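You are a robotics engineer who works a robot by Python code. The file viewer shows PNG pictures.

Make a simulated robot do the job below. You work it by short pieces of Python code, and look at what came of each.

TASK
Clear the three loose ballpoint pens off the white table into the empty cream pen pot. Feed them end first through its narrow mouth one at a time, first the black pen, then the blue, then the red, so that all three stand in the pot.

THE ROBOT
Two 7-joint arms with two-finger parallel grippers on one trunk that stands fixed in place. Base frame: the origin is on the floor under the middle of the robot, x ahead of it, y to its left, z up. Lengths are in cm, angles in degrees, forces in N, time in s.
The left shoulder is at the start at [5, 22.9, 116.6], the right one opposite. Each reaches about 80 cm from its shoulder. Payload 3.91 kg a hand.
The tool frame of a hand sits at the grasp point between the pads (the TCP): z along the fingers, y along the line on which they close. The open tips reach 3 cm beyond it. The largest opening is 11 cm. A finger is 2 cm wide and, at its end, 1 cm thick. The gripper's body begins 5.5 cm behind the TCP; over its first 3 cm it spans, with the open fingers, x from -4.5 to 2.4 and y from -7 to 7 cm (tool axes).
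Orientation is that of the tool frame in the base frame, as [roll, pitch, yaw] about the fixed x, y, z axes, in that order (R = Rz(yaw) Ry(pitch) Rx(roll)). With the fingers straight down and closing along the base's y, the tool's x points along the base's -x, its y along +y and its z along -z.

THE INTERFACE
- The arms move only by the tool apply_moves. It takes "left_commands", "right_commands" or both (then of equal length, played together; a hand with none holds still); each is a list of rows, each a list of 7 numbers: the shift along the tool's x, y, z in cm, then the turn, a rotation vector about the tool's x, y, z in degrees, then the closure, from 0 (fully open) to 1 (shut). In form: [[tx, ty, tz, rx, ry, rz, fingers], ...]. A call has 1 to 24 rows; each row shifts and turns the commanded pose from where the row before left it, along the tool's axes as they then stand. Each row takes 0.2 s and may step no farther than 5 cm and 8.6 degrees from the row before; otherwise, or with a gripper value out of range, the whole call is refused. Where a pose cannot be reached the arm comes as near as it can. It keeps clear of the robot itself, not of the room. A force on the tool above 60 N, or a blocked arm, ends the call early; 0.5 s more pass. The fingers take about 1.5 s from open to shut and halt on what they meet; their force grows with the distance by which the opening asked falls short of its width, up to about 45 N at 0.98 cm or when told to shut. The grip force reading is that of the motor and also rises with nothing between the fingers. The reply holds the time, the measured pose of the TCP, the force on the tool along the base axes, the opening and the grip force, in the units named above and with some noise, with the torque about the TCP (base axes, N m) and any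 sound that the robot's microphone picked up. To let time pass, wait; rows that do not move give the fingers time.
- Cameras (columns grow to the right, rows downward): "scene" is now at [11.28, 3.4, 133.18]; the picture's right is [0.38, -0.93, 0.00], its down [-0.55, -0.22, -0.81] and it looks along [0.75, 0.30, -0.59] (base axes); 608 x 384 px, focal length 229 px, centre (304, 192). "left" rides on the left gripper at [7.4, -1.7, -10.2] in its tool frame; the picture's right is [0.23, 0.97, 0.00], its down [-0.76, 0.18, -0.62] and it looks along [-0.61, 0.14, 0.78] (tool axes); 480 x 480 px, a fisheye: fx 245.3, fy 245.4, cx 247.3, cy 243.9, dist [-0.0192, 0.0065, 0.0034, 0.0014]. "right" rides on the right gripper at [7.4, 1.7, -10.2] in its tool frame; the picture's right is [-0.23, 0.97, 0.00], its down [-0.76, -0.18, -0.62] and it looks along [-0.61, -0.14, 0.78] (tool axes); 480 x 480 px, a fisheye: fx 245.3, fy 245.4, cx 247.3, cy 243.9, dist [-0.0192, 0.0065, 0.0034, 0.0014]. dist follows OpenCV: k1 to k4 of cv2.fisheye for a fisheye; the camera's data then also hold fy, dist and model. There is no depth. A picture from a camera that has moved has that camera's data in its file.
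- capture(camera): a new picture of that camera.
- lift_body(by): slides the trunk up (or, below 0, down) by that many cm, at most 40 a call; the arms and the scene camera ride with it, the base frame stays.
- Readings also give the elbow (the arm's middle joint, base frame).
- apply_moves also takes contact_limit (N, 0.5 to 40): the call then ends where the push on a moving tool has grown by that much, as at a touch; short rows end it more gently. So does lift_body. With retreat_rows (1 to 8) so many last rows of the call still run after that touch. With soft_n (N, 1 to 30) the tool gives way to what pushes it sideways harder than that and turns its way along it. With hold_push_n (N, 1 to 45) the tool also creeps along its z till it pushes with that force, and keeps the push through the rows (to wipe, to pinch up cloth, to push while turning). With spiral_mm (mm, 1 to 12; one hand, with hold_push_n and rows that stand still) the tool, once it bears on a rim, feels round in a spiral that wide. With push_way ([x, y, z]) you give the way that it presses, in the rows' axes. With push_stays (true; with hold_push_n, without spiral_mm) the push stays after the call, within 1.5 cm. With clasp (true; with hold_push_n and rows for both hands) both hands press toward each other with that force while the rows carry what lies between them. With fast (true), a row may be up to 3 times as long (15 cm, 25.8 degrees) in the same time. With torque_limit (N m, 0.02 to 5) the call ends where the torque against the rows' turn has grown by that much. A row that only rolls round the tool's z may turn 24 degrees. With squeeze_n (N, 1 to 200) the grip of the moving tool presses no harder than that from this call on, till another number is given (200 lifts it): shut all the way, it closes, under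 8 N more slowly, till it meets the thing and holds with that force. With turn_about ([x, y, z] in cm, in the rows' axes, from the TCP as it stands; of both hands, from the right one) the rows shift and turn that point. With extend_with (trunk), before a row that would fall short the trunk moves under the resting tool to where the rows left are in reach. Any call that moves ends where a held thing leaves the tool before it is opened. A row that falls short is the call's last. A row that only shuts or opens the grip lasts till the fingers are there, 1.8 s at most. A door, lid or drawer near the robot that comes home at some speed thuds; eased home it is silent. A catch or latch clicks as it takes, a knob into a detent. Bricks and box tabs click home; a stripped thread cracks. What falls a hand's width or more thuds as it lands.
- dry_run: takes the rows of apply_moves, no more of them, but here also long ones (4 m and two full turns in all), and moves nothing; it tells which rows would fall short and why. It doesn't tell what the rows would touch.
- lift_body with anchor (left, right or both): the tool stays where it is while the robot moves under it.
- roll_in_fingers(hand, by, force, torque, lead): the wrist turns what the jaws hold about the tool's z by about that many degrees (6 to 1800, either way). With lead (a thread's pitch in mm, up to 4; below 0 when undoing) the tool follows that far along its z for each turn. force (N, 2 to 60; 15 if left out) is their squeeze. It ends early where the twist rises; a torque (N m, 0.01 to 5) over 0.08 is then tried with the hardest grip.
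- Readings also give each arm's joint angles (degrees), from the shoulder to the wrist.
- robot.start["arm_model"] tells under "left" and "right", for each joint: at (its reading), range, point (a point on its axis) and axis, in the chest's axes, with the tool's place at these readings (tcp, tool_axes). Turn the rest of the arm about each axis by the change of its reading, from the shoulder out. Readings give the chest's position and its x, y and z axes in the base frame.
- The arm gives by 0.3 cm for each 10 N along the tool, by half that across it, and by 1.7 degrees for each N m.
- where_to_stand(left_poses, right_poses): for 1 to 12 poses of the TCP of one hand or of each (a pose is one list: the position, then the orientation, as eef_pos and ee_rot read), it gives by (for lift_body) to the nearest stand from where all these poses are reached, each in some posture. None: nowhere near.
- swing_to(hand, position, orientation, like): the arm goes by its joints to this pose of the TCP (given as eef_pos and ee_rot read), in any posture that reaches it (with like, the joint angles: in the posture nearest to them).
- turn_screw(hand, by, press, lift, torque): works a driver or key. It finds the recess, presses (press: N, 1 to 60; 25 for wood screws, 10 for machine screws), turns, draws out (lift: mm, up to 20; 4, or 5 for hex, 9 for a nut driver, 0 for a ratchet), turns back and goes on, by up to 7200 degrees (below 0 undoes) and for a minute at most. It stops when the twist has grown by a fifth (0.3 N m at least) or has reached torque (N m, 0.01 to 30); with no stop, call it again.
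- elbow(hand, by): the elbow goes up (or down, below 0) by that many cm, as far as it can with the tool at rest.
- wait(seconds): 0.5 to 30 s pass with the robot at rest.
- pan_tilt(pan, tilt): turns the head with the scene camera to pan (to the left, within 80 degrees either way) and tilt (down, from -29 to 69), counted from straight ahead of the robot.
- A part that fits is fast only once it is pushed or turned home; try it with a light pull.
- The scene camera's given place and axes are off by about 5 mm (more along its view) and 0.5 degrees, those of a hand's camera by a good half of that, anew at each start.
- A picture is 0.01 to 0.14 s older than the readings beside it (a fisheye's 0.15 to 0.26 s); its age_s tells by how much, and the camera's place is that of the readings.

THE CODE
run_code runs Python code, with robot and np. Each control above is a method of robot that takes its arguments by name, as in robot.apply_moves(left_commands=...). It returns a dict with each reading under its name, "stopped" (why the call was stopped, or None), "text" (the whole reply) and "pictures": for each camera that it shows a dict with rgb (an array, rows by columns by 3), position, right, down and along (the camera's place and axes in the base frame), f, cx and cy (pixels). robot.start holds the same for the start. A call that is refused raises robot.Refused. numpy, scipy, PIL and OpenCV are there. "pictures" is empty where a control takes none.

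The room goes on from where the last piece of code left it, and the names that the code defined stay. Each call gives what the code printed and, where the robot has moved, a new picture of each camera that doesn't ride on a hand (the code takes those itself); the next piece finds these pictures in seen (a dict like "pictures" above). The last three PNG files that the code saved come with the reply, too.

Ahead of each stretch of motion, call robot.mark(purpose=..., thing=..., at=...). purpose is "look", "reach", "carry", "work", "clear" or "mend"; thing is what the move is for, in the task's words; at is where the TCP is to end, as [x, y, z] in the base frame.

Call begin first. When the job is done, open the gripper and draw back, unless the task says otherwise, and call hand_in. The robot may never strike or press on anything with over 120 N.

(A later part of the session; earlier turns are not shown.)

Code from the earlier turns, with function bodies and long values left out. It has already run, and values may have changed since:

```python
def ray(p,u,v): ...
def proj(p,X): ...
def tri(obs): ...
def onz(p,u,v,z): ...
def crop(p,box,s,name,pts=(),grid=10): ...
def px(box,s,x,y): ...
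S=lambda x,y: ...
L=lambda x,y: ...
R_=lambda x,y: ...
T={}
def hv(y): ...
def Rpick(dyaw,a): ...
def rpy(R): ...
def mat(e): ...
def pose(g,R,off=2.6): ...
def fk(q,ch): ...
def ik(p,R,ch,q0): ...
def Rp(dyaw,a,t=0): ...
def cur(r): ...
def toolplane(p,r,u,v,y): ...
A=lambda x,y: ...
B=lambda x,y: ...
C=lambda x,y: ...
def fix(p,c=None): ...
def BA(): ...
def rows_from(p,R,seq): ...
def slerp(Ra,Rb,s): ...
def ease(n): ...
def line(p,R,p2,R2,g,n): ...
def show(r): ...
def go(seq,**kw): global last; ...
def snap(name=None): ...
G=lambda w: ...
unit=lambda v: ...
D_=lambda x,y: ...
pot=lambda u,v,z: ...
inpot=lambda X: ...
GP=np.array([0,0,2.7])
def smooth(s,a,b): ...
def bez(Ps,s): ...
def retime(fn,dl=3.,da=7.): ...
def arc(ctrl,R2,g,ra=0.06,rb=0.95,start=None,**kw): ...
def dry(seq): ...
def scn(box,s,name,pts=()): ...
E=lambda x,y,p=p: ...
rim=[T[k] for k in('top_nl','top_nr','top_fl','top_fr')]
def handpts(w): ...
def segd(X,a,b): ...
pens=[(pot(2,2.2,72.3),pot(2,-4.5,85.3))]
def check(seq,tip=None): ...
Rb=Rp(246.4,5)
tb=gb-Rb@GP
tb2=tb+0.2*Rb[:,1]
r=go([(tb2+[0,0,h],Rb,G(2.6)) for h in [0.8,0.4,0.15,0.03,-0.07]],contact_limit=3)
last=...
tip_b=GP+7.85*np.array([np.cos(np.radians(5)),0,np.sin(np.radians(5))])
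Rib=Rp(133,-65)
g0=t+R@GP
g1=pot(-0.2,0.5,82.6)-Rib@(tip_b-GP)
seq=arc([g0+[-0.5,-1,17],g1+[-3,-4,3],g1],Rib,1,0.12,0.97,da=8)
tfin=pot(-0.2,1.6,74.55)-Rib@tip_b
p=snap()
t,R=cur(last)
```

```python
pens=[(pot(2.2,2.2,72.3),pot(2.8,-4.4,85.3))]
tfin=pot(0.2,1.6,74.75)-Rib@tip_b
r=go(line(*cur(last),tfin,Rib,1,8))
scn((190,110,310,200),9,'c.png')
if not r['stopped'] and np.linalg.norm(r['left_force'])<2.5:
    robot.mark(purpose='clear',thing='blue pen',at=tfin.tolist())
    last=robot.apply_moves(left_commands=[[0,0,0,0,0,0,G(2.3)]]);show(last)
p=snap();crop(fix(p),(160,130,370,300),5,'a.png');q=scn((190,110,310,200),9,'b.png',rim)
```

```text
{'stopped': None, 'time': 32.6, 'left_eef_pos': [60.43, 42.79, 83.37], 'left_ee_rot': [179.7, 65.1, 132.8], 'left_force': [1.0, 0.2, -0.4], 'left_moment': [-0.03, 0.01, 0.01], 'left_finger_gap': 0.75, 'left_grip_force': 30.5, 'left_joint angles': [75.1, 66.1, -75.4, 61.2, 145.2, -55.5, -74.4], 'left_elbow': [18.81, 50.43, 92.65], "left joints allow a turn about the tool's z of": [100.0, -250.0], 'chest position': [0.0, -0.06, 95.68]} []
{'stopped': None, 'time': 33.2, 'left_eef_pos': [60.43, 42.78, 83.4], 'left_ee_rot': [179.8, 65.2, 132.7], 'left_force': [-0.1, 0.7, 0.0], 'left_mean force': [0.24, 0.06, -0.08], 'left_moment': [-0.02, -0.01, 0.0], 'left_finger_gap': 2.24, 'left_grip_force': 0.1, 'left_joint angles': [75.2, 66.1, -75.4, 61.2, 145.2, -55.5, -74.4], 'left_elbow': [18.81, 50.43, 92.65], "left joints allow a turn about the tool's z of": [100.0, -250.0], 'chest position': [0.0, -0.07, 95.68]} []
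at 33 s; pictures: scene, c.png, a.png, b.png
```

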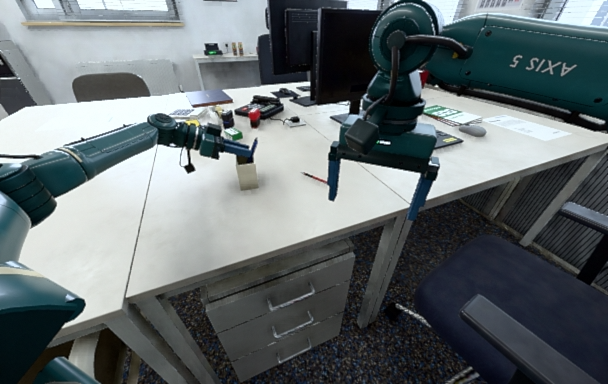

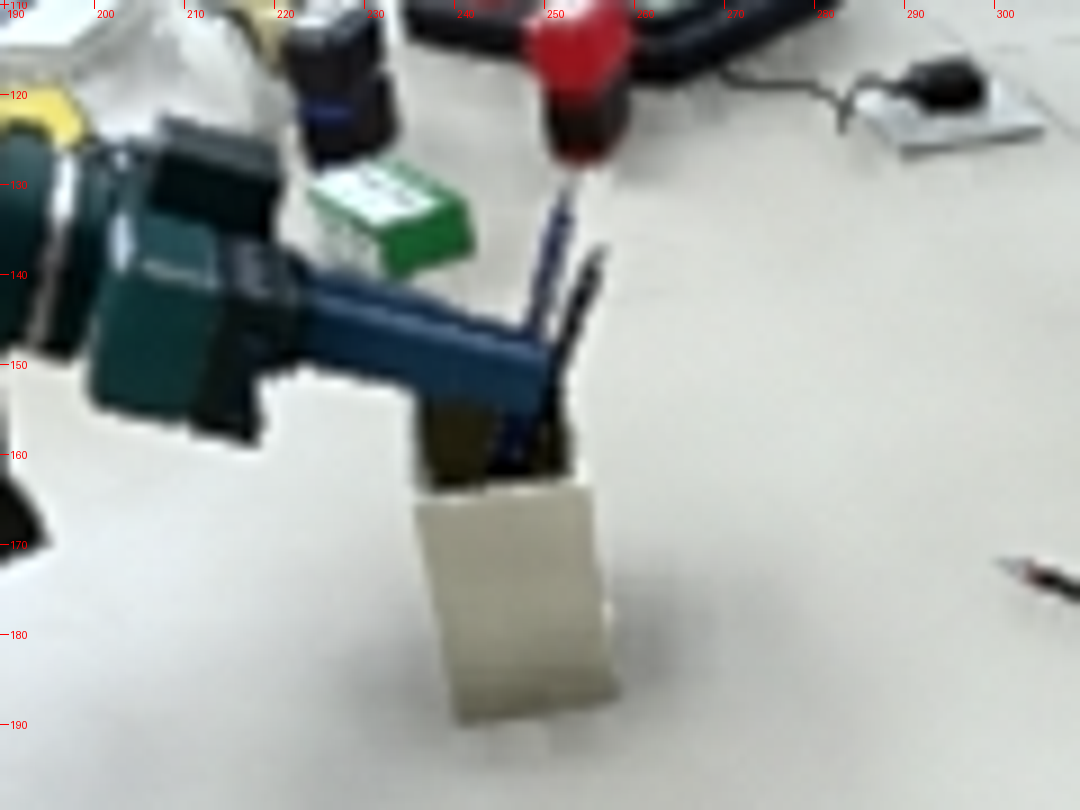

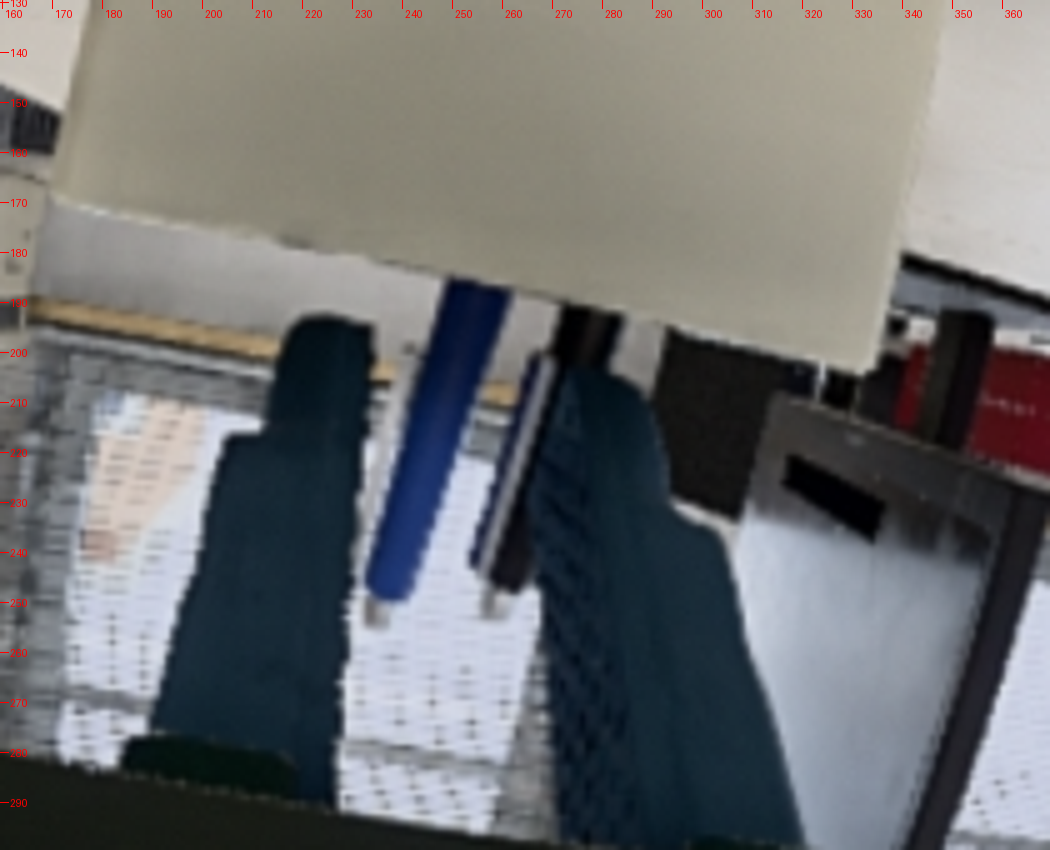

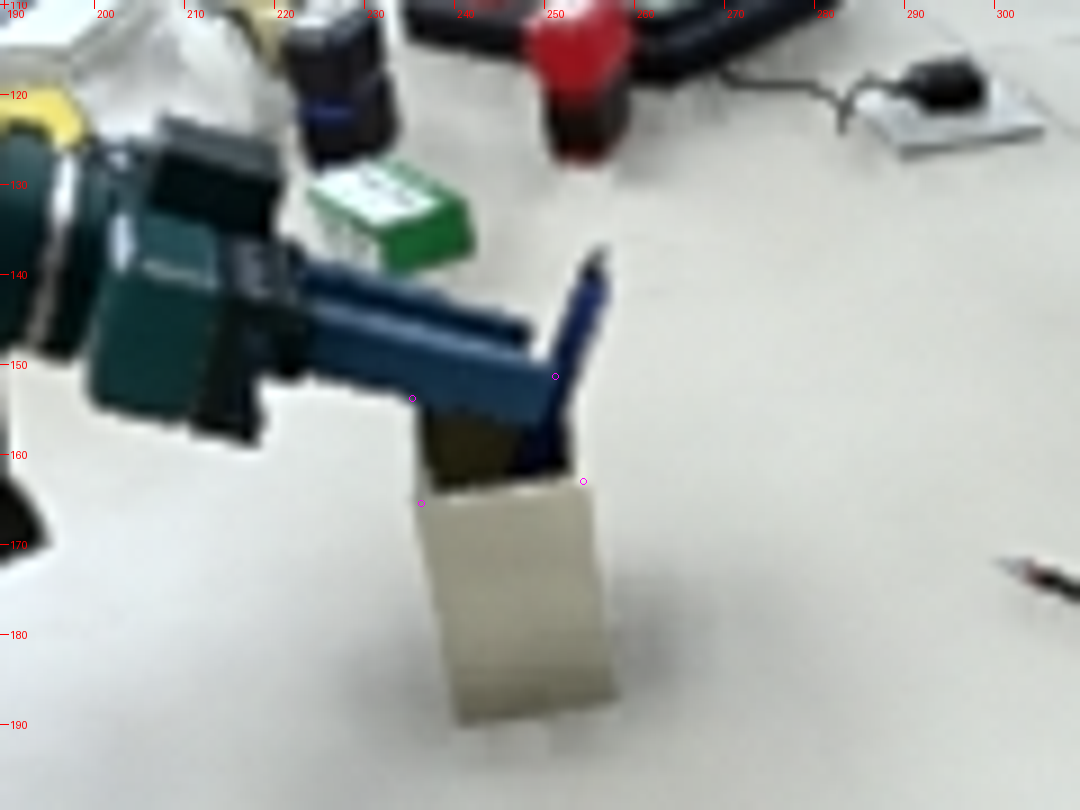

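```python
pens=[(pot(2.2,2.2,72.3),pot(2.8,-4.4,85.3)),(pot(0.3,2.2,72.3),pot(0.7,-4.4,85.3))]
dr=hv(76);gr=T['r_front']-6.6*dr;gr[2]=72.42;print(gr)
t,R=cur(last);g0=t+R@GP
def planr(tt,a=0):
    Rr=Rp(76,a,-tt)
    return Rr,arc([g0-8*R[:,2]+[-5,-3,7],[52,29,93],gr+[-5,0,15],gr+[-0.15,0,1.3]],Rr,G(1.9),0.08,0.9,da=8)
for tt in [9,10,11,12,13,14,16]:
    Rr,seq=planr(tt);print(tt,len(seq),ik(gr-Rr@GP,Rr,95.68,np.array([85,15,-83,33,81,-75,-83.]))[0].round());dry(seq+[(gr-Rr@GP,Rr,G(1.9))])
check(planr(13)[1])
```

```text
[69.89790716 20.66252765 72.42      ]
9 18 [ 88.   2. -81.   8.  83. -79. -99.]
left hand would fall short: row 18 (row 18: the arm is stretched; short by 0.8 cm and 0.0 degrees; no clear posture reaches the last pose from here; it does with the tool turned by [15.0, -26.0, 3.0] degrees about the base axes; with extend_with the robot looks for a place from which the rows are in reach)
10 18 [ 88.   3. -81.   8.  83. -79. -99.]
left hand would fall short: row 19 (row 19: joint 4 at its end (1 is at the shoulder); short by 0.7 cm and 0.0 degrees; no clear posture reaches the last pose from here; it does with the tool turned by [-4.0, -15.0, 0.0] degrees about the base axes; with extend_with the robot looks for a place from which the rows are in reach)
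11 18 [ 87.   7. -82.  17.  83. -78. -94.]
every row is in reach
12 18 [ 87.  10. -82.  23.  82. -78. -91.]
every row is in reach
13 18 [ 86.  12. -82.  28.  82. -77. -89.]
every row is in reach
14 18 [ 86.  14. -83.  31.  82. -76. -87.]
every row is in reach
16 18 [ 85.  17. -83.  37.  81. -74. -84.]
every row is in reach
[61.3 41.1 83.1] [180.  65. 133.] pot 1.5 pens [2.3, 2.2] table 5.12 
[59.7 41.2 84.8] [180.  65. 133.] pot 3.2 pens [4.4, 4.0] table 6.83 
[57.7 40.6 86.9] [178.  64. 131.] pot 5.3 pens [6.8, 5.9] table 9.1 
[56.2 39.  88.7] [173.  60. 123.] pot 7.2 pens [8.6, 7.3] table 11.76 
[55.6 37.  89.7] [168.  54. 114.] pot 8.4 pens [9.6, 8.0] table 14.08 
[55.6 35.1 90.1] [165.  48. 108.] pot 9.1 pens [10.1, 8.4] table 15.93 
[56.  33.2 90.1] [163.  41. 102.] pot 9.5 pens [10.6, 8.7] table 16.79 
[56.7 31.5 89.8] [162.  35.  98.] pot 9.9 pens [11.1, 9.2] table 16.53 
[57.6 29.7 89.3] [162.  28.  93.] pot 10.4 pens [11.7, 9.8] table 16.04 
[58.7 27.9 88.5] [162.  22.  89.] pot 10.9 pens [12.4, 10.6] table 15.3 
[60.2 26.2 87.3] [163.  15.  85.] pot 11.4 pens [12.3, 11.6] table 14.22 
[61.9 24.6 85.7] [164.   9.  82.] pot 12.1 pens [10.9, 10.3] table 12.79 
[63.6 23.2 83.9] [166.   5.  79.] pot 12.6 pens [10.0, 9.1] table 11.07 
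[65.3 22.1 81.8] [167.   1.  77.] pot 11.4 pens [8.8, 7.8] table 9.06 
[66.9 21.3 79.5] [167.   0.  76.] pot 10.1 pens [7.4, 6.1] table 6.77 
[68.4 20.9 77. ] [167.   0.  76.] pot 8.6 pens [6.1, 4.8] table 4.24 
[69.3 20.7 74.8] [167.   0.  76.] pot 7.6 pens [5.8, 4.6] table 2.09 
[69.7 20.7 73.7] [167.   0.  76.] pot 7.2 pens [5.9, 4.8] table 0.99
at 33 s; pictures: scene
```

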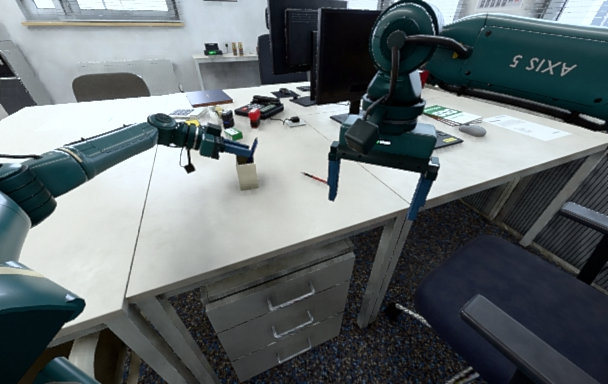

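```python
Rr,seq=planr(12.5);tr=gr-Rr@GP
robot.mark(purpose='reach',thing='red pen',at=tr.tolist())
go(seq)
p=snap();crop(fix(p),(150,20,340,330),4,'a.png',[T['r_tip'],T['r_front'],T['r_grip'],T['r_back'],gr])
q=scn((230,110,350,220),9,'b.png')
```

```text
{'stopped': None, 'time': 37.3, 'left_eef_pos': [69.09, 20.69, 76.14], 'left_ee_rot': [167.8, -0.2, 76.1], 'left_force': [0.4, -0.6, 0.1], 'left_moment': [0.01, 0.02, 0.03], 'left_finger_gap': 1.86, 'left_grip_force': 0.0, 'left_joint angles': [89.3, 12.0, -90.8, 26.8, 90.2, -76.7, -89.1], 'left_elbow': [35.54, 27.61, 95.59], "left joints allow a turn about the tool's z of": [80.0, -260.0], 'chest position': [-0.02, 0.01, 95.74]} []
at 37 s; pictures: scene, a.png, b.png
```

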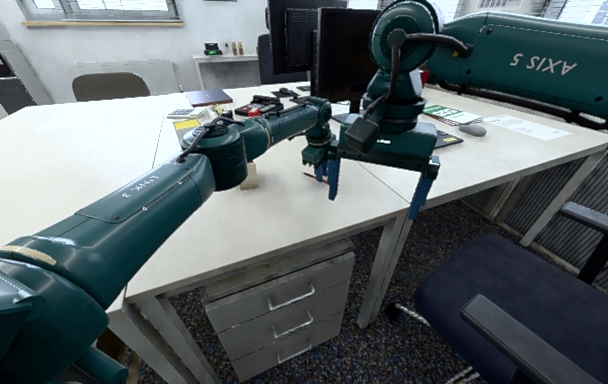

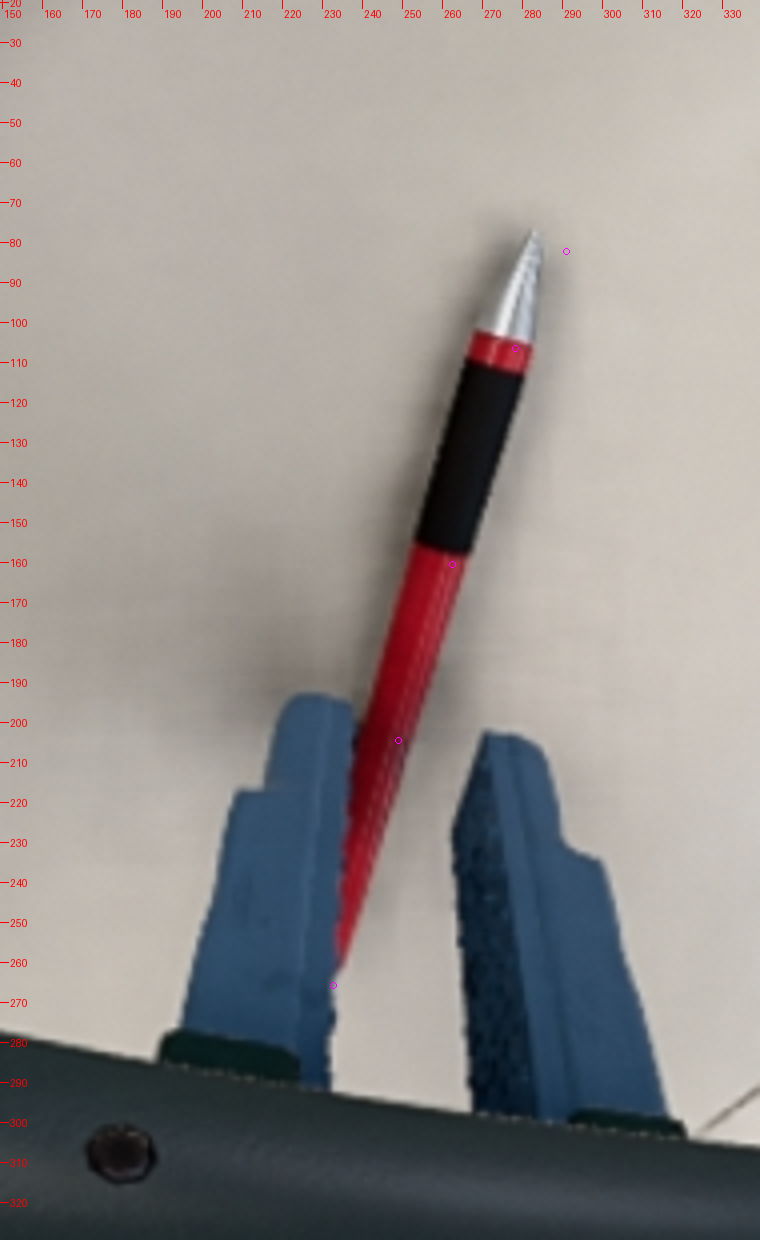

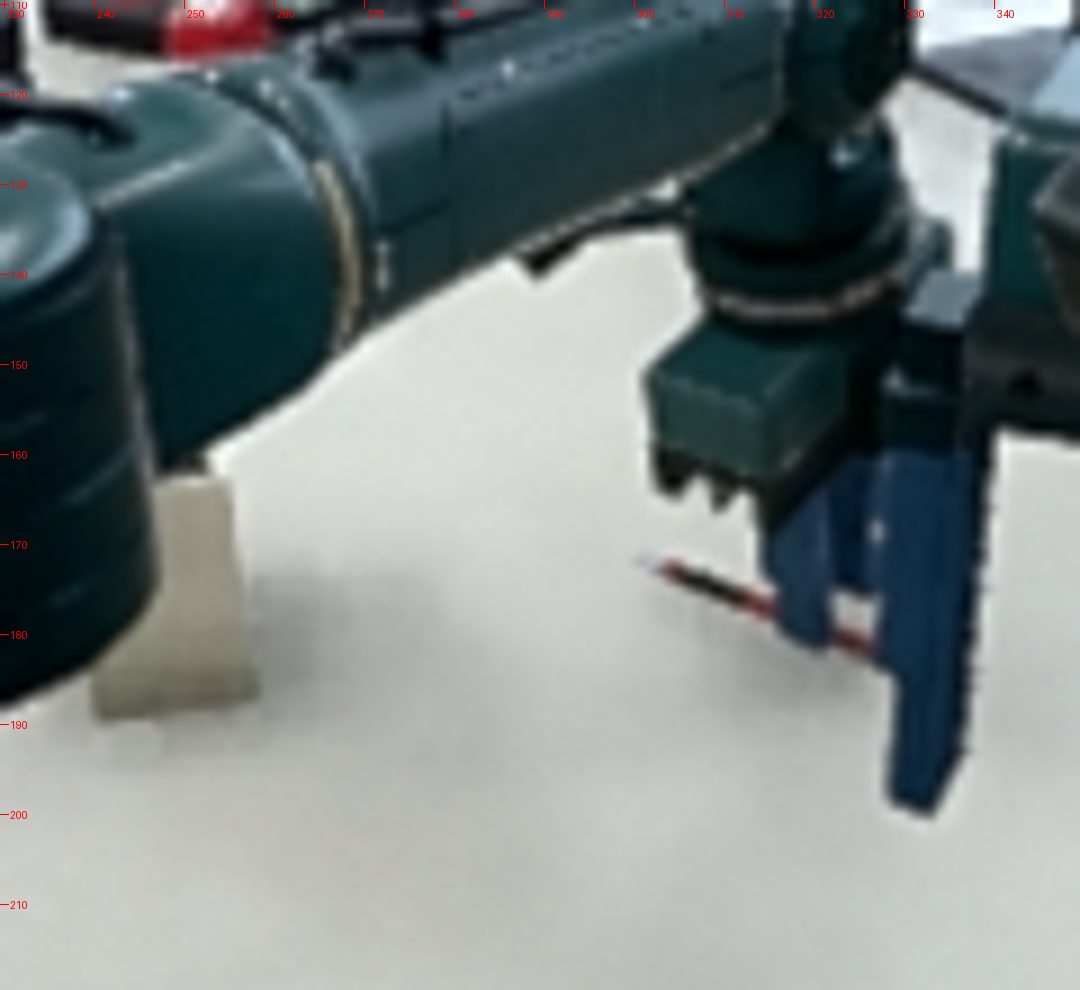

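```python
t,R=cur(last);fp=fix(p)
for s_ in(-1,1): print(proj(fp,t+R@[1,s_*.93,3]),px((150,20),4,*((352,703) if s_<0 else (485,731))))
for xy in [(536,229),(504,336),(442,550),(385,722)]:
    X=onz(fp,*px((150,20),4,*xy),72.42);print(X.round(2),(R.T@(X-t)).round(2),round((X-gr)@dr,2),round((X-gr)@hv(-14),2))
p2=snap();print(p2['age_s'],p['age_s']);crop(fix(p2),(150,20,340,330),4,'a.png',[gr])
```

```text
[237.59967854 196.43236396] (237.5, 195.25)
[267.2356772  202.71450926] (270.75, 202.25)
[71.82 28.79 72.42] [ 8.51 -0.1   3.81] 8.35 -0.1
[71.41 27.21 72.42] [ 6.87 -0.12  3.8 ] 6.72 -0.12
[70.57 23.96 72.42] [ 3.51 -0.15  3.79] 3.36 -0.15
[69.67 21.05 72.42] [ 0.48 -0.32  3.74] 0.32 -0.31
0.235 0.235
at 37 s; pictures: a.png
```

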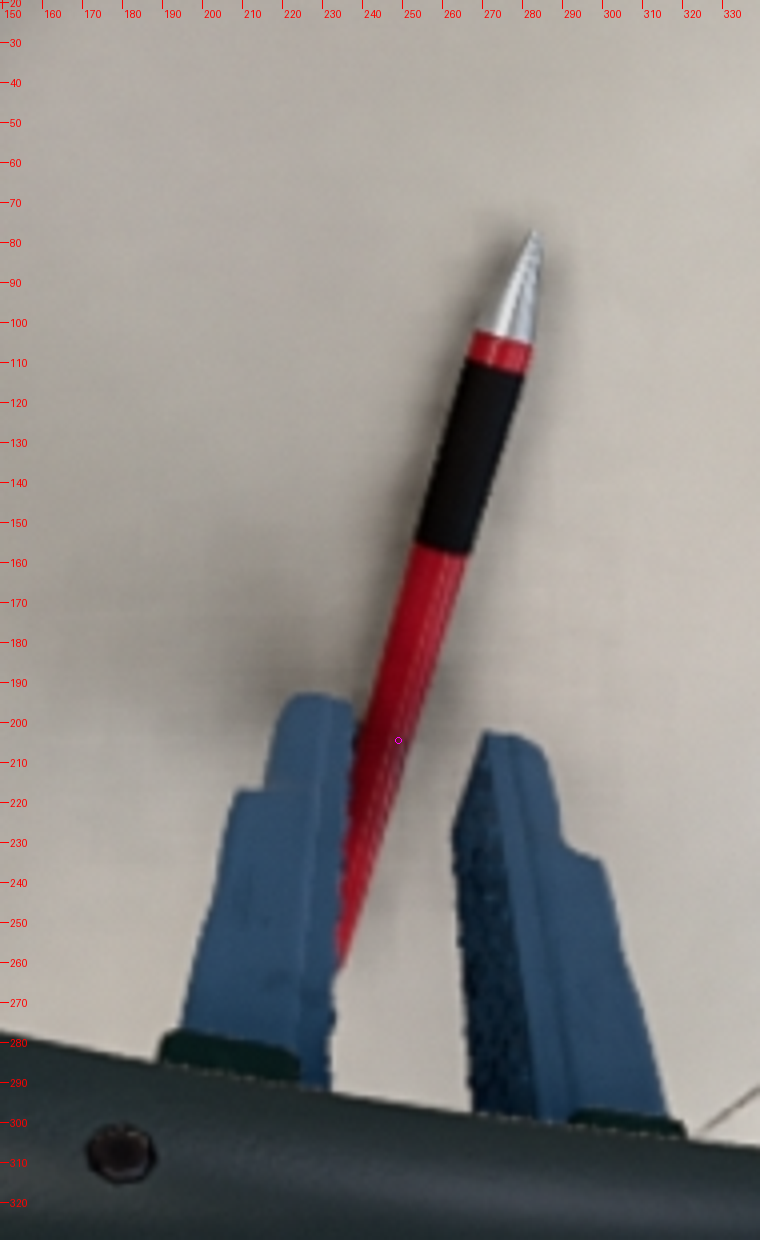

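```python
tr2=tr-0.3*hv(-14)+0.05*dr;print(tr2)
r=go([(tr2+[0,0,h]-0.2*max(h-0.2,0)*hv(-14),Rr,G(1.9)) for h in [0.85,0.55,0.35,0.22,0.12,0.02,-0.08,-0.18]],contact_limit=4)
p=snap();crop(fix(p),(170,55,330,295),5,'a.png')
```

```text
[69.05188637 20.92499501 75.05599922]
{'stopped': "stopped in row 7 (left hand): the force on the tool changed by as much as was asked; the commanded pose now lies on the row's line, as far along as the tool got", 'time': 39.2, 'left_eef_pos': [69.23, 20.97, 75.4], 'left_ee_rot': [167.7, 0.0, 75.8], 'left_force': [0.1, -0.3, -0.3], 'left_moment': [0.03, -0.01, 0.0], 'left_finger_gap': 1.86, 'left_grip_force': 0.2, 'left_joint angles': [88.5, 12.6, -90.5, 27.3, 89.9, -75.9, -89.6], 'left_elbow': [35.81, 27.91, 94.75], "left joints allow a turn about the tool's z of": [80.0, -260.0], 'chest position': [-0.02, 0.0, 95.73]} []
at 39 s; pictures: scene, a.png
```

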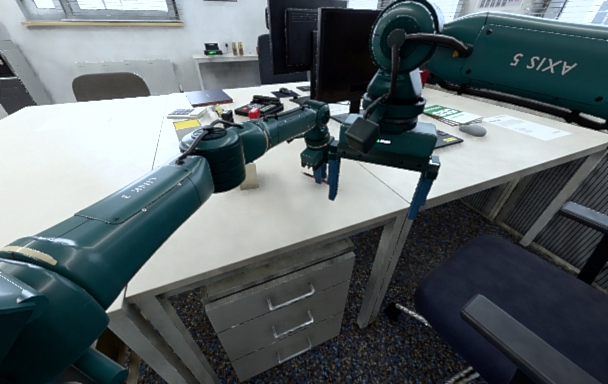

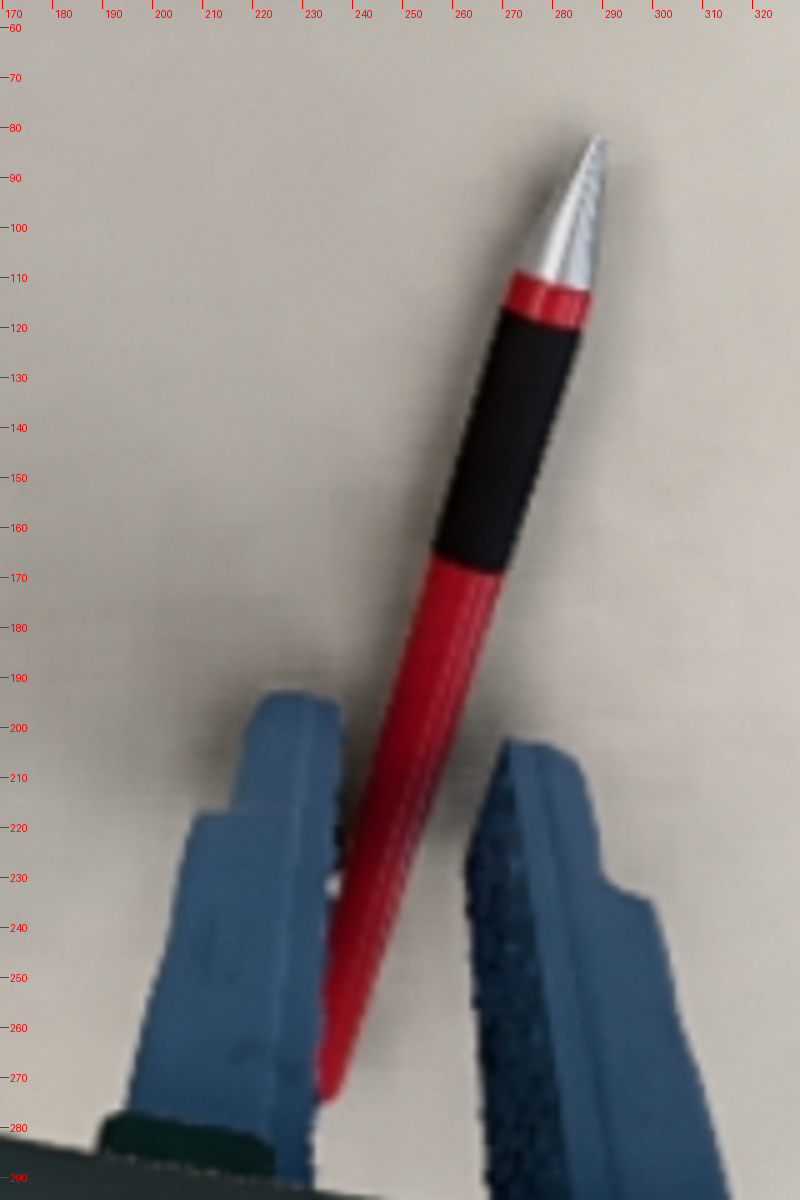

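```python
t,R=cur(last);d=R.T@(np.array([0,0,-0.32])-0.1*hv(-14))/2
last=robot.apply_moves(left_commands=[[*map(float,d),0,0,0,1]]*2+[[0,0,0,0,0,0,1]],squeeze_n=12);show(last)
p=snap();crop(fix(p),(170,55,330,295),5,'a.png');q=scn((290,150,350,200),14,'b.png')
```

```text
{'stopped': None, 'time': 40.2, 'left_eef_pos': [69.05, 21.02, 75.33], 'left_ee_rot': [167.6, 0.1, 75.8], 'left_force': [-0.5, 0.1, 3.4], 'left_moment': [-0.08, 0.04, 0.1], 'left_finger_gap': 0.73, 'left_grip_force': 25.2, 'left_joint angles': [88.3, 13.1, -90.4, 28.2, 89.8, -75.7, -89.1], 'left_elbow': [35.73, 27.98, 94.55], "left joints allow a turn about the tool's z of": [80.0, -260.0], 'chest position': [-0.05, 0.0, 95.74]} []
at 40 s; pictures: scene, a.png, b.png
```

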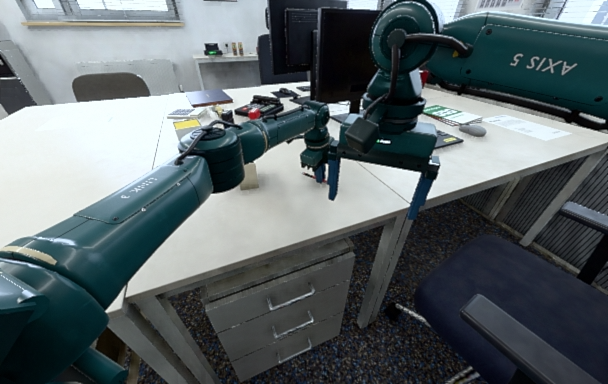

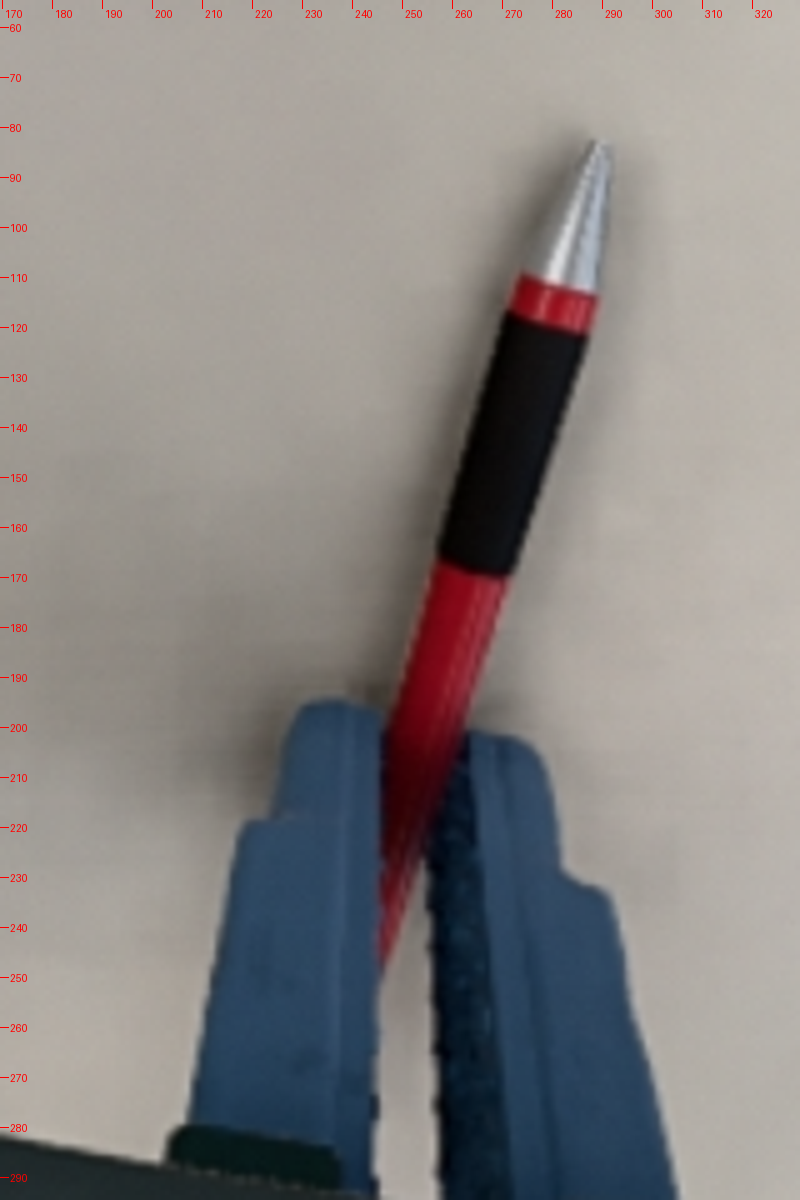

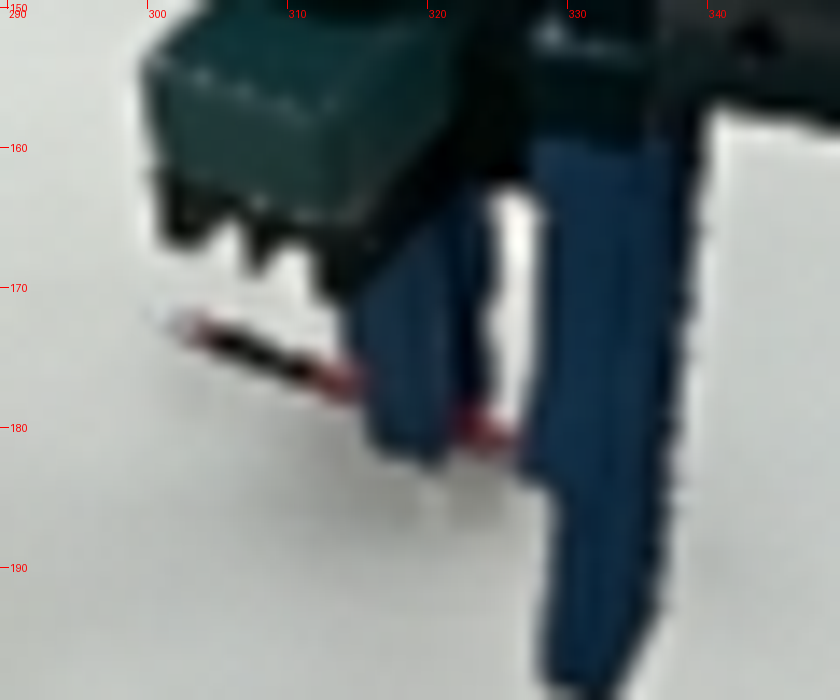

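```python
tip_r=np.array([7.9,0,2.8])
Rir=Rp(129,-70)
t,R=cur(last);g0=t+R@GP
g1=pot(-2.0,0.5,82.7)-Rir@(tip_r-GP)
seq=arc([g0+[-3,0,14],[56,25,93],g1+[-4,-3,2.5],g1],Rir,1,0.1,0.97,da=7.5)
tfin=pot(-2.0,1.6,74.75)-Rir@tip_r
check(seq+[(tfin,Rir,1),(tfin,Rir,G(2.2))],tip_r);dry(seq+[(tfin,Rir,1)]);print(len(seq))
```

```text
[69.3 20.9 73.8] [168.   0.  76.] pot 7.0 pens [5.7, 4.6] table 1.23 (array([  0.02, -16.62,  73.71]), [16.3, 16.2])
[68.7 21.  76. ] [168.   0.  76.] pot 8.1 pens [5.7, 4.4] table 3.45 (array([ -0.44, -16.14,  75.94]), [15.0, 14.7])
[67.6 21.2 78.7] [168.   0.  76.] pot 9.7 pens [6.8, 5.5] table 6.14 (array([ -1.09, -15.27,  78.61]), [13.3, 12.8])
[66.4 21.7 81.3] [167.   2.  77.] pot 11.2 pens [8.3, 7.1] table 8.66 (array([ -1.86, -14.03,  80.96]), [11.5, 10.9])
[65.  22.4 83.7] [166.   5.  79.] pot 12.3 pens [9.4, 8.6] table 10.97 (array([ -2.7 , -12.41,  82.88]), [10.0, 9.0])
[63.4 23.4 85.9] [165.  11.  81.] pot 13.0 pens [10.3, 9.7] table 13.02 (array([ -3.6 , -10.47,  84.31]), [8.9, 7.5])
[62.1 24.6 87.5] [164.  17.  85.] pot 13.0 pens [10.9, 10.3] table 14.58 (array([-4.37, -8.6 , 85.15]), [8.3, 6.6])
[61.  25.7 88.8] [163.  23.  88.] pot 12.7 pens [11.7, 11.0] table 15.71 (array([-4.99, -6.98, 85.56]), [8.2, 6.3])
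[60.2 26.9 89.7] [162.  30.  91.] pot 12.4 pens [12.6, 11.6] table 16.57 (array([-5.49, -5.57, 85.71]), [8.4, 6.3])
[59.5 28.1 90.4] [162.  36.  94.] pot 12.0 pens [12.5, 10.9] table 17.23 (array([-5.87, -4.32, 85.69]), [8.7, 6.6])
[58.9 29.4 90.9] [162.  42.  98.] pot 11.7 pens [11.9, 10.3] table 17.74 (array([-6.11, -3.22, 85.55]), [9.0, 6.9])
[58.5 30.8 91.3] [163.  49. 102.] pot 11.3 pens [11.3, 9.6] table 16.87 (array([-6.21, -2.26, 85.32]), [9.2, 7.1])
[58.3 32.3 91.5] [165.  55. 107.] pot 10.8 pens [10.6, 8.9] table 15.56 (array([-6.1 , -1.42, 85.02]), [9.2, 7.2])
[58.3 34.  91.6] [169.  61. 113.] pot 10.3 pens [9.6, 8.0] table 14.2 (array([-5.69, -0.68, 84.61]), [8.9, 7.0])
[58.8 36.  91.3] [175.  67. 122.] pot 9.7 pens [8.3, 6.8] table 12.67 (array([-4.71, -0.01, 84.  ]), [8.1, 6.3])
[59.9 37.9 90.6] [180.  70. 129.] pot 9.0 pens [6.6, 5.4] table 11.38 (array([-3.04,  0.42, 83.18]), [6.6, 4.9])
[60.7 38.6 90.2] [-180.   70.  129.] pot 8.5 pens [5.6, 4.7] table 10.88 (array([-2. ,  0.5, 82.7]), [5.6, 4.1])
[60.  39.5 82.2] [180.  70. 129.] pot 0.6 pens [3.4, 1.7] table 2.93 (array([-2.  ,  1.6 , 74.75]), [4.3, 2.4])
[60.  39.5 82.2] [180.  70. 129.] pot 0.6 pens [2.8, 1.3] table 2.93 (array([-2.  ,  1.6 , 74.75]), [4.3, 2.4])
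every row is in reach
17
at 40 s; pictures: scene
```

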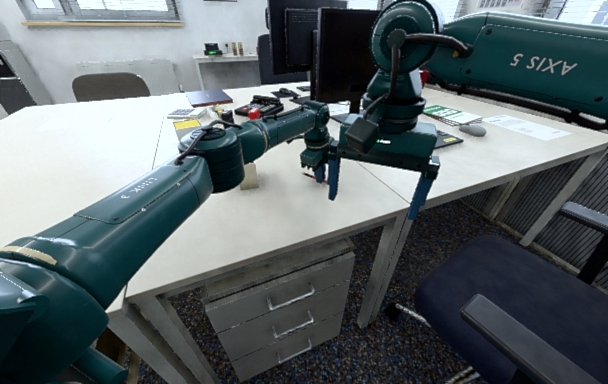

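```python
robot.mark(purpose='carry',thing='red pen',at=tfin.tolist())
go(seq)
p=snap();t,R=cur(last)
crop(fix(p),(190,0,430,260),4,'a.png',rim+[t+R@tip_r,pens[0][1],pens[1][1]])
q=scn((190,100,310,200),9,'b.png',rim+[t+R@tip_r])
```

```text
{'stopped': None, 'time': 44.0, 'left_eef_pos': [59.04, 40.78, 90.79], 'left_ee_rot': [179.1, 70.4, 127.9], 'left_force': [-0.3, -0.7, 0.3], 'left_moment': [0.02, 0.02, -0.03], 'left_finger_gap': 0.74, 'left_grip_force': 24.4, 'left_joint angles': [72.5, 67.4, -61.0, 66.6, 140.0, -60.7, -67.4], 'left_elbow': [18.32, 50.48, 92.65], "left joints allow a turn about the tool's z of": [110.0, -250.0], 'chest position': [0.0, -0.12, 96.01]} []
at 44 s; pictures: scene, a.png, b.png
```

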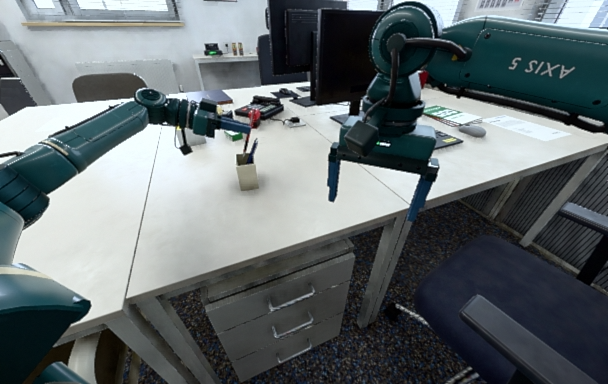

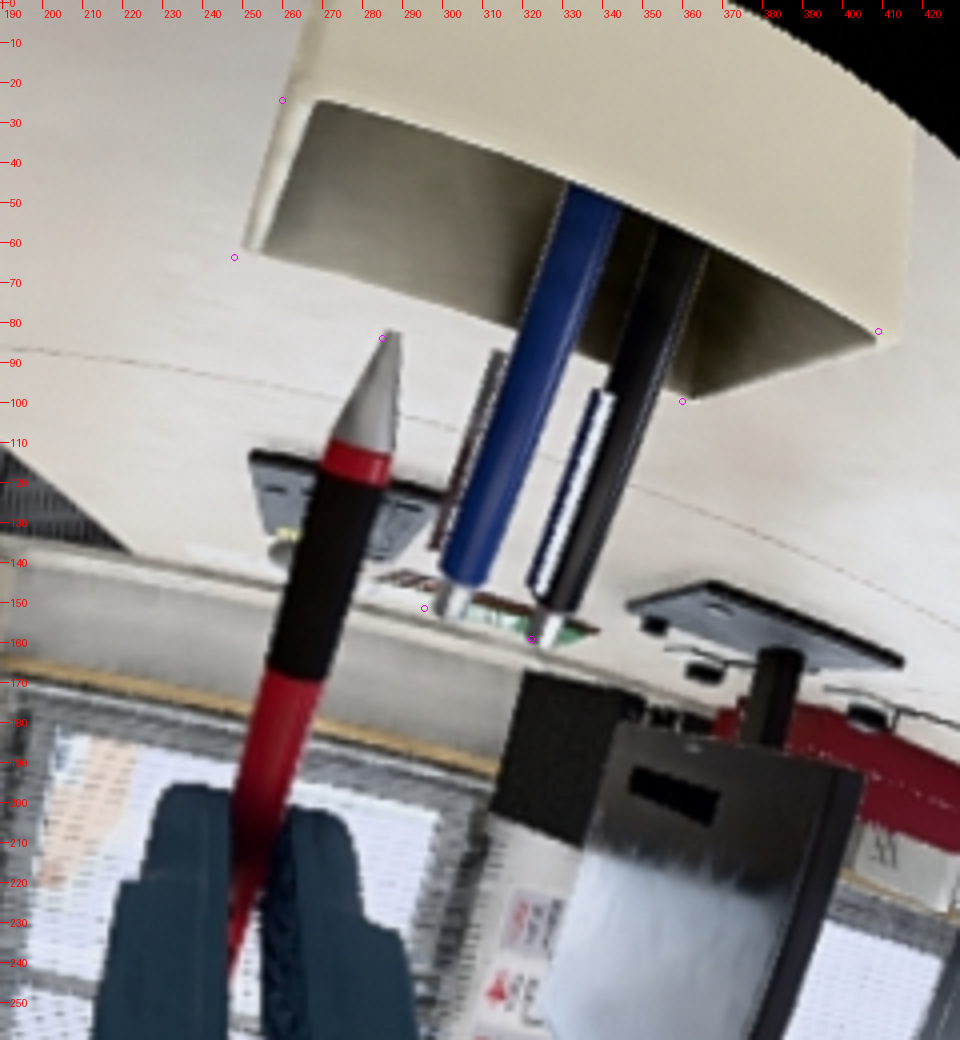

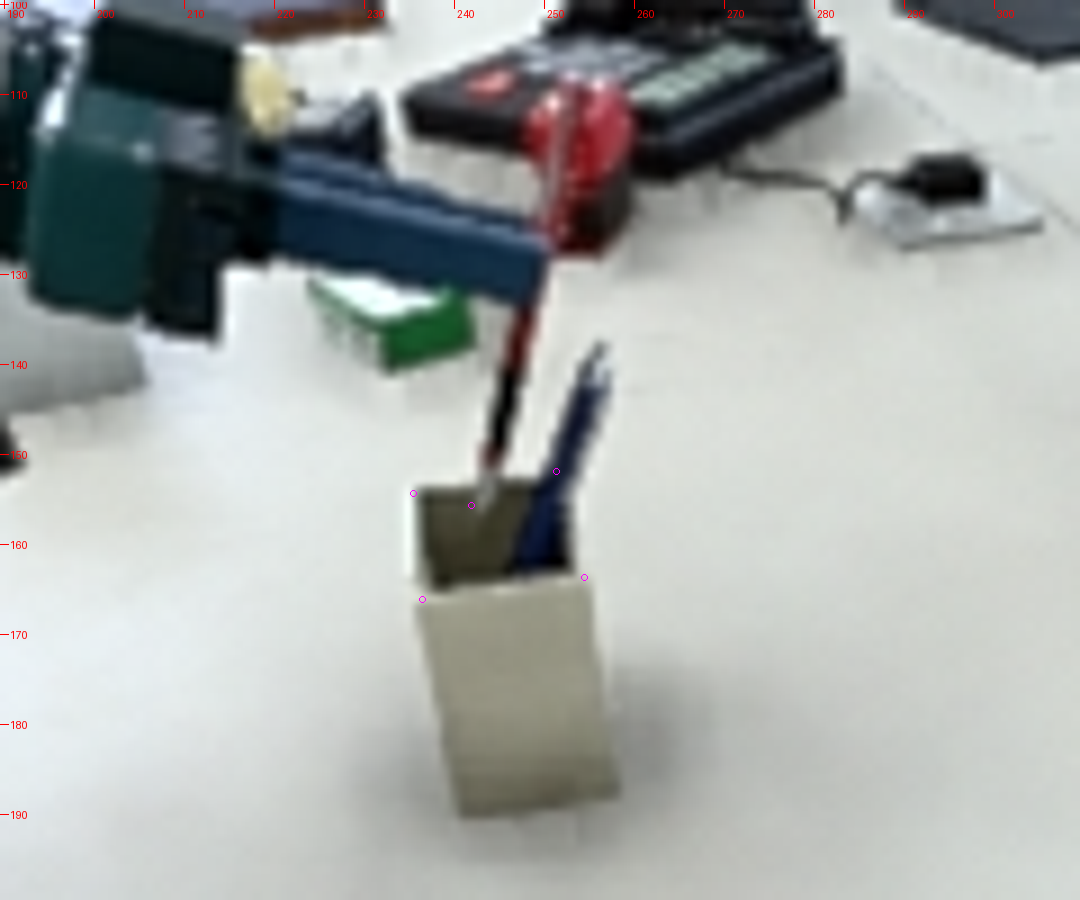

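```python
tfin=pot(-1.7,1.6,74.75)-Rir@tip_r
r=go(line(*cur(last),tfin,Rir,1,8))
if not r['stopped'] and np.linalg.norm(r['left_force'])<2.5:
    robot.mark(purpose='clear',thing='red pen',at=tfin.tolist())
    last=robot.apply_moves(left_commands=[[0,0,0,0,0,0,G(2.3)]]);show(last)
p=snap();crop(fix(p),(160,130,390,300),5,'a.png');q=scn((190,110,310,200),9,'b.png',rim)
```

```text
{'stopped': None, 'time': 45.9, 'left_eef_pos': [58.67, 41.24, 82.97], 'left_ee_rot': [179.9, 69.8, 129.3], 'left_force': [0.2, 0.3, -0.5], 'left_moment': [0.01, -0.03, -0.02], 'left_finger_gap': 0.74, 'left_grip_force': 24.6, 'left_joint angles': [64.7, 67.7, -63.5, 65.5, 146.7, -56.9, -77.7], 'left_elbow': [17.54, 50.81, 90.73], "left joints allow a turn about the tool's z of": [100.0, -250.0], 'chest position': [-0.1, -0.01, 95.52]} []
{'stopped': None, 'time': 46.7, 'left_eef_pos': [58.66, 41.25, 82.97], 'left_ee_rot': [-180.0, 69.8, 129.3], 'left_force': [0.8, 0.1, -0.2], 'left_mean force': [0.02, -0.02, 0.21], 'left_moment': [0.05, 0.02, 0.03], 'left_finger_gap': 2.36, 'left_grip_force': 0.0, 'left_joint angles': [64.7, 67.7, -63.5, 65.5, 146.7, -56.9, -77.7], 'left_elbow': [17.54, 50.81, 90.73], "left joints allow a turn about the tool's z of": [100.0, -250.0], 'chest position': [-0.1, -0.01, 95.52]} []
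at 47 s; pictures: scene, a.png, b.png
```

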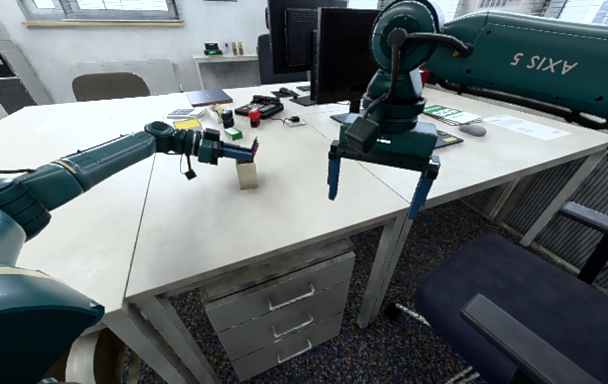

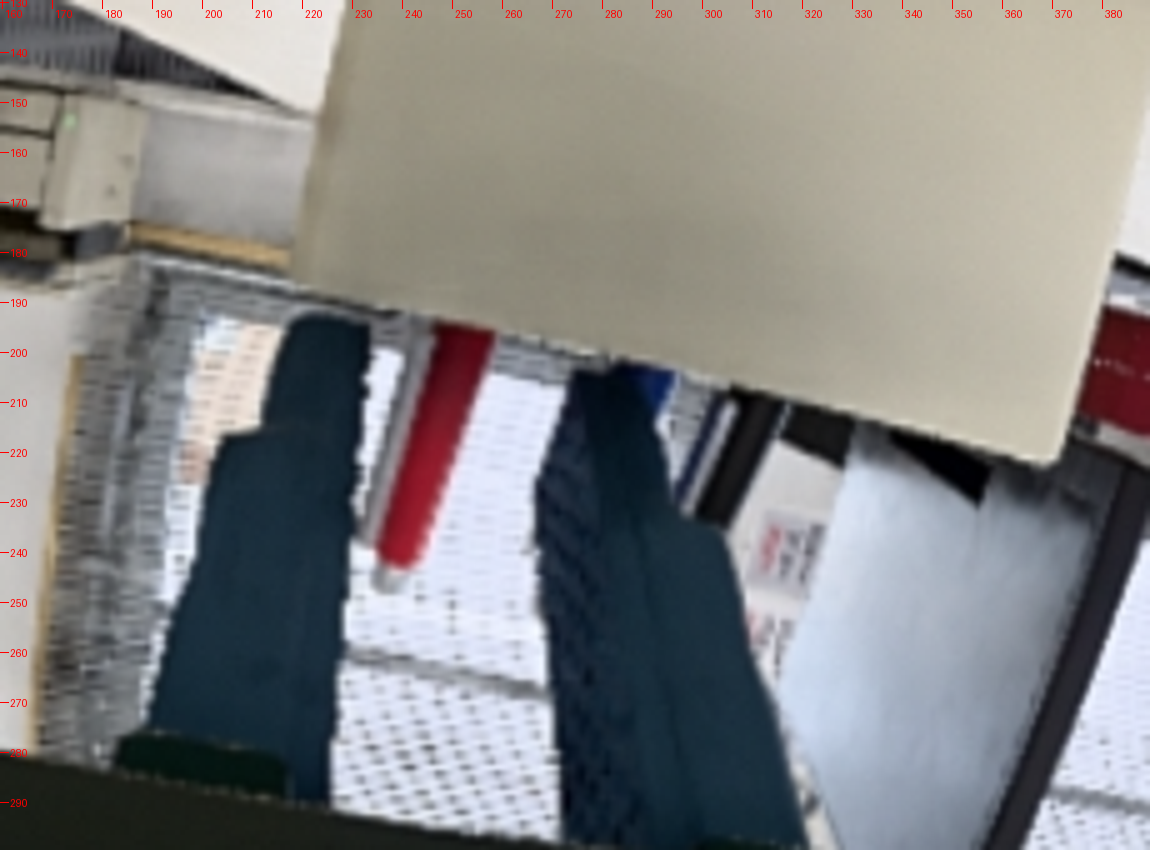

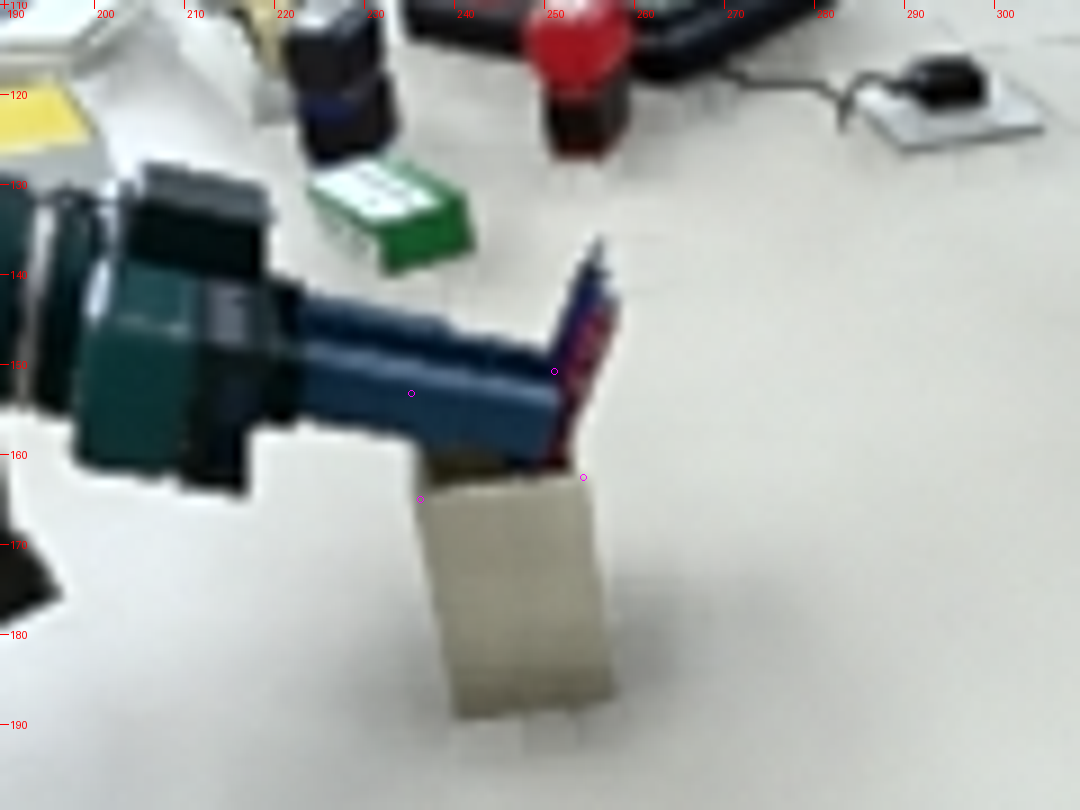

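```python
pens.append((pot(-1.7,2.2,72.3),pot(-1.5,-4.4,85.3)))
t,R=cur(last);g0=t+R@GP;Re=Rp(140,-45);ge=np.array([51,46,93.])
seq=arc([g0-6*R[:,2]+[0,0,2],ge],Re,lambda s:G(2.3)*(1-smooth(s,0.3,0.6)),0.1,1,dl=2.5)
check(seq);txt=robot.dry_run(left_commands=rows_from(t,R,seq))['text'];print(txt)
if txt.startswith('every row'):
    robot.mark(purpose='clear',thing='red pen',at=seq[-1][0].tolist())
    go(seq)
    p=snap('a.png');q=scn((190,110,310,200),9,'b.png',rim)
```

```text
[59.8 39.8 82.6] [180.  70. 129.] pot 0.9 pens [2.9, 1.8, 1.9] table 3.34 
[58.9 40.8 83.6] [-180.   69.  130.] pot 2.0 pens [4.3, 3.5, 3.5] table 4.59 
[57.7 42.  85. ] [-179.   66.  132.] pot 3.4 pens [6.2, 5.7, 5.6] table 6.9 
[56.5 42.9 86.5] [-179.   61.  134.] pot 5.1 pens [7.9, 7.8, 8.3] table 9.71 
[55.2 43.8 87.9] [-179.   55.  136.] pot 7.3 pens [10.0, 10.2, 10.8] table 12.73 
[53.9 44.6 89.5] [-179.   50.  138.] pot 9.6 pens [12.1, 12.2, 12.6] table 15.69 
[52.6 45.3 91.1] [-180.   47.  139.] pot 11.8 pens [14.2, 14.1, 14.4] table 18.1 
[51.5 45.8 92.3] [-180.   45.  140.] pot 13.5 pens [15.8, 15.7, 15.9] table 19.42 
[51. 46. 93.] [180.  45. 140.] pot 14.4 pens [16.6, 16.5, 16.6] table 20.08 
every row is in reach
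{'stopped': None, 'time': 48.9, 'left_eef_pos': [49.42, 47.49, 94.97], 'left_ee_rot': [-180.0, 45.0, 139.9], 'left_force': [-1.2, -0.2, -0.8], 'left_moment': [-0.01, 0.03, 0.02], 'left_finger_gap': 11.03, 'left_grip_force': 0.1, 'left_joint angles': [87.0, 80.6, -62.1, 80.0, 113.6, -79.3, -38.3], 'left_elbow': [11.73, 53.0, 96.04], "left joints allow a turn about the tool's z of": [130.0, -210.0], 'chest position': [-0.1, -0.01, 95.52]} []
at 49 s; pictures: scene, a.png, b.png
```

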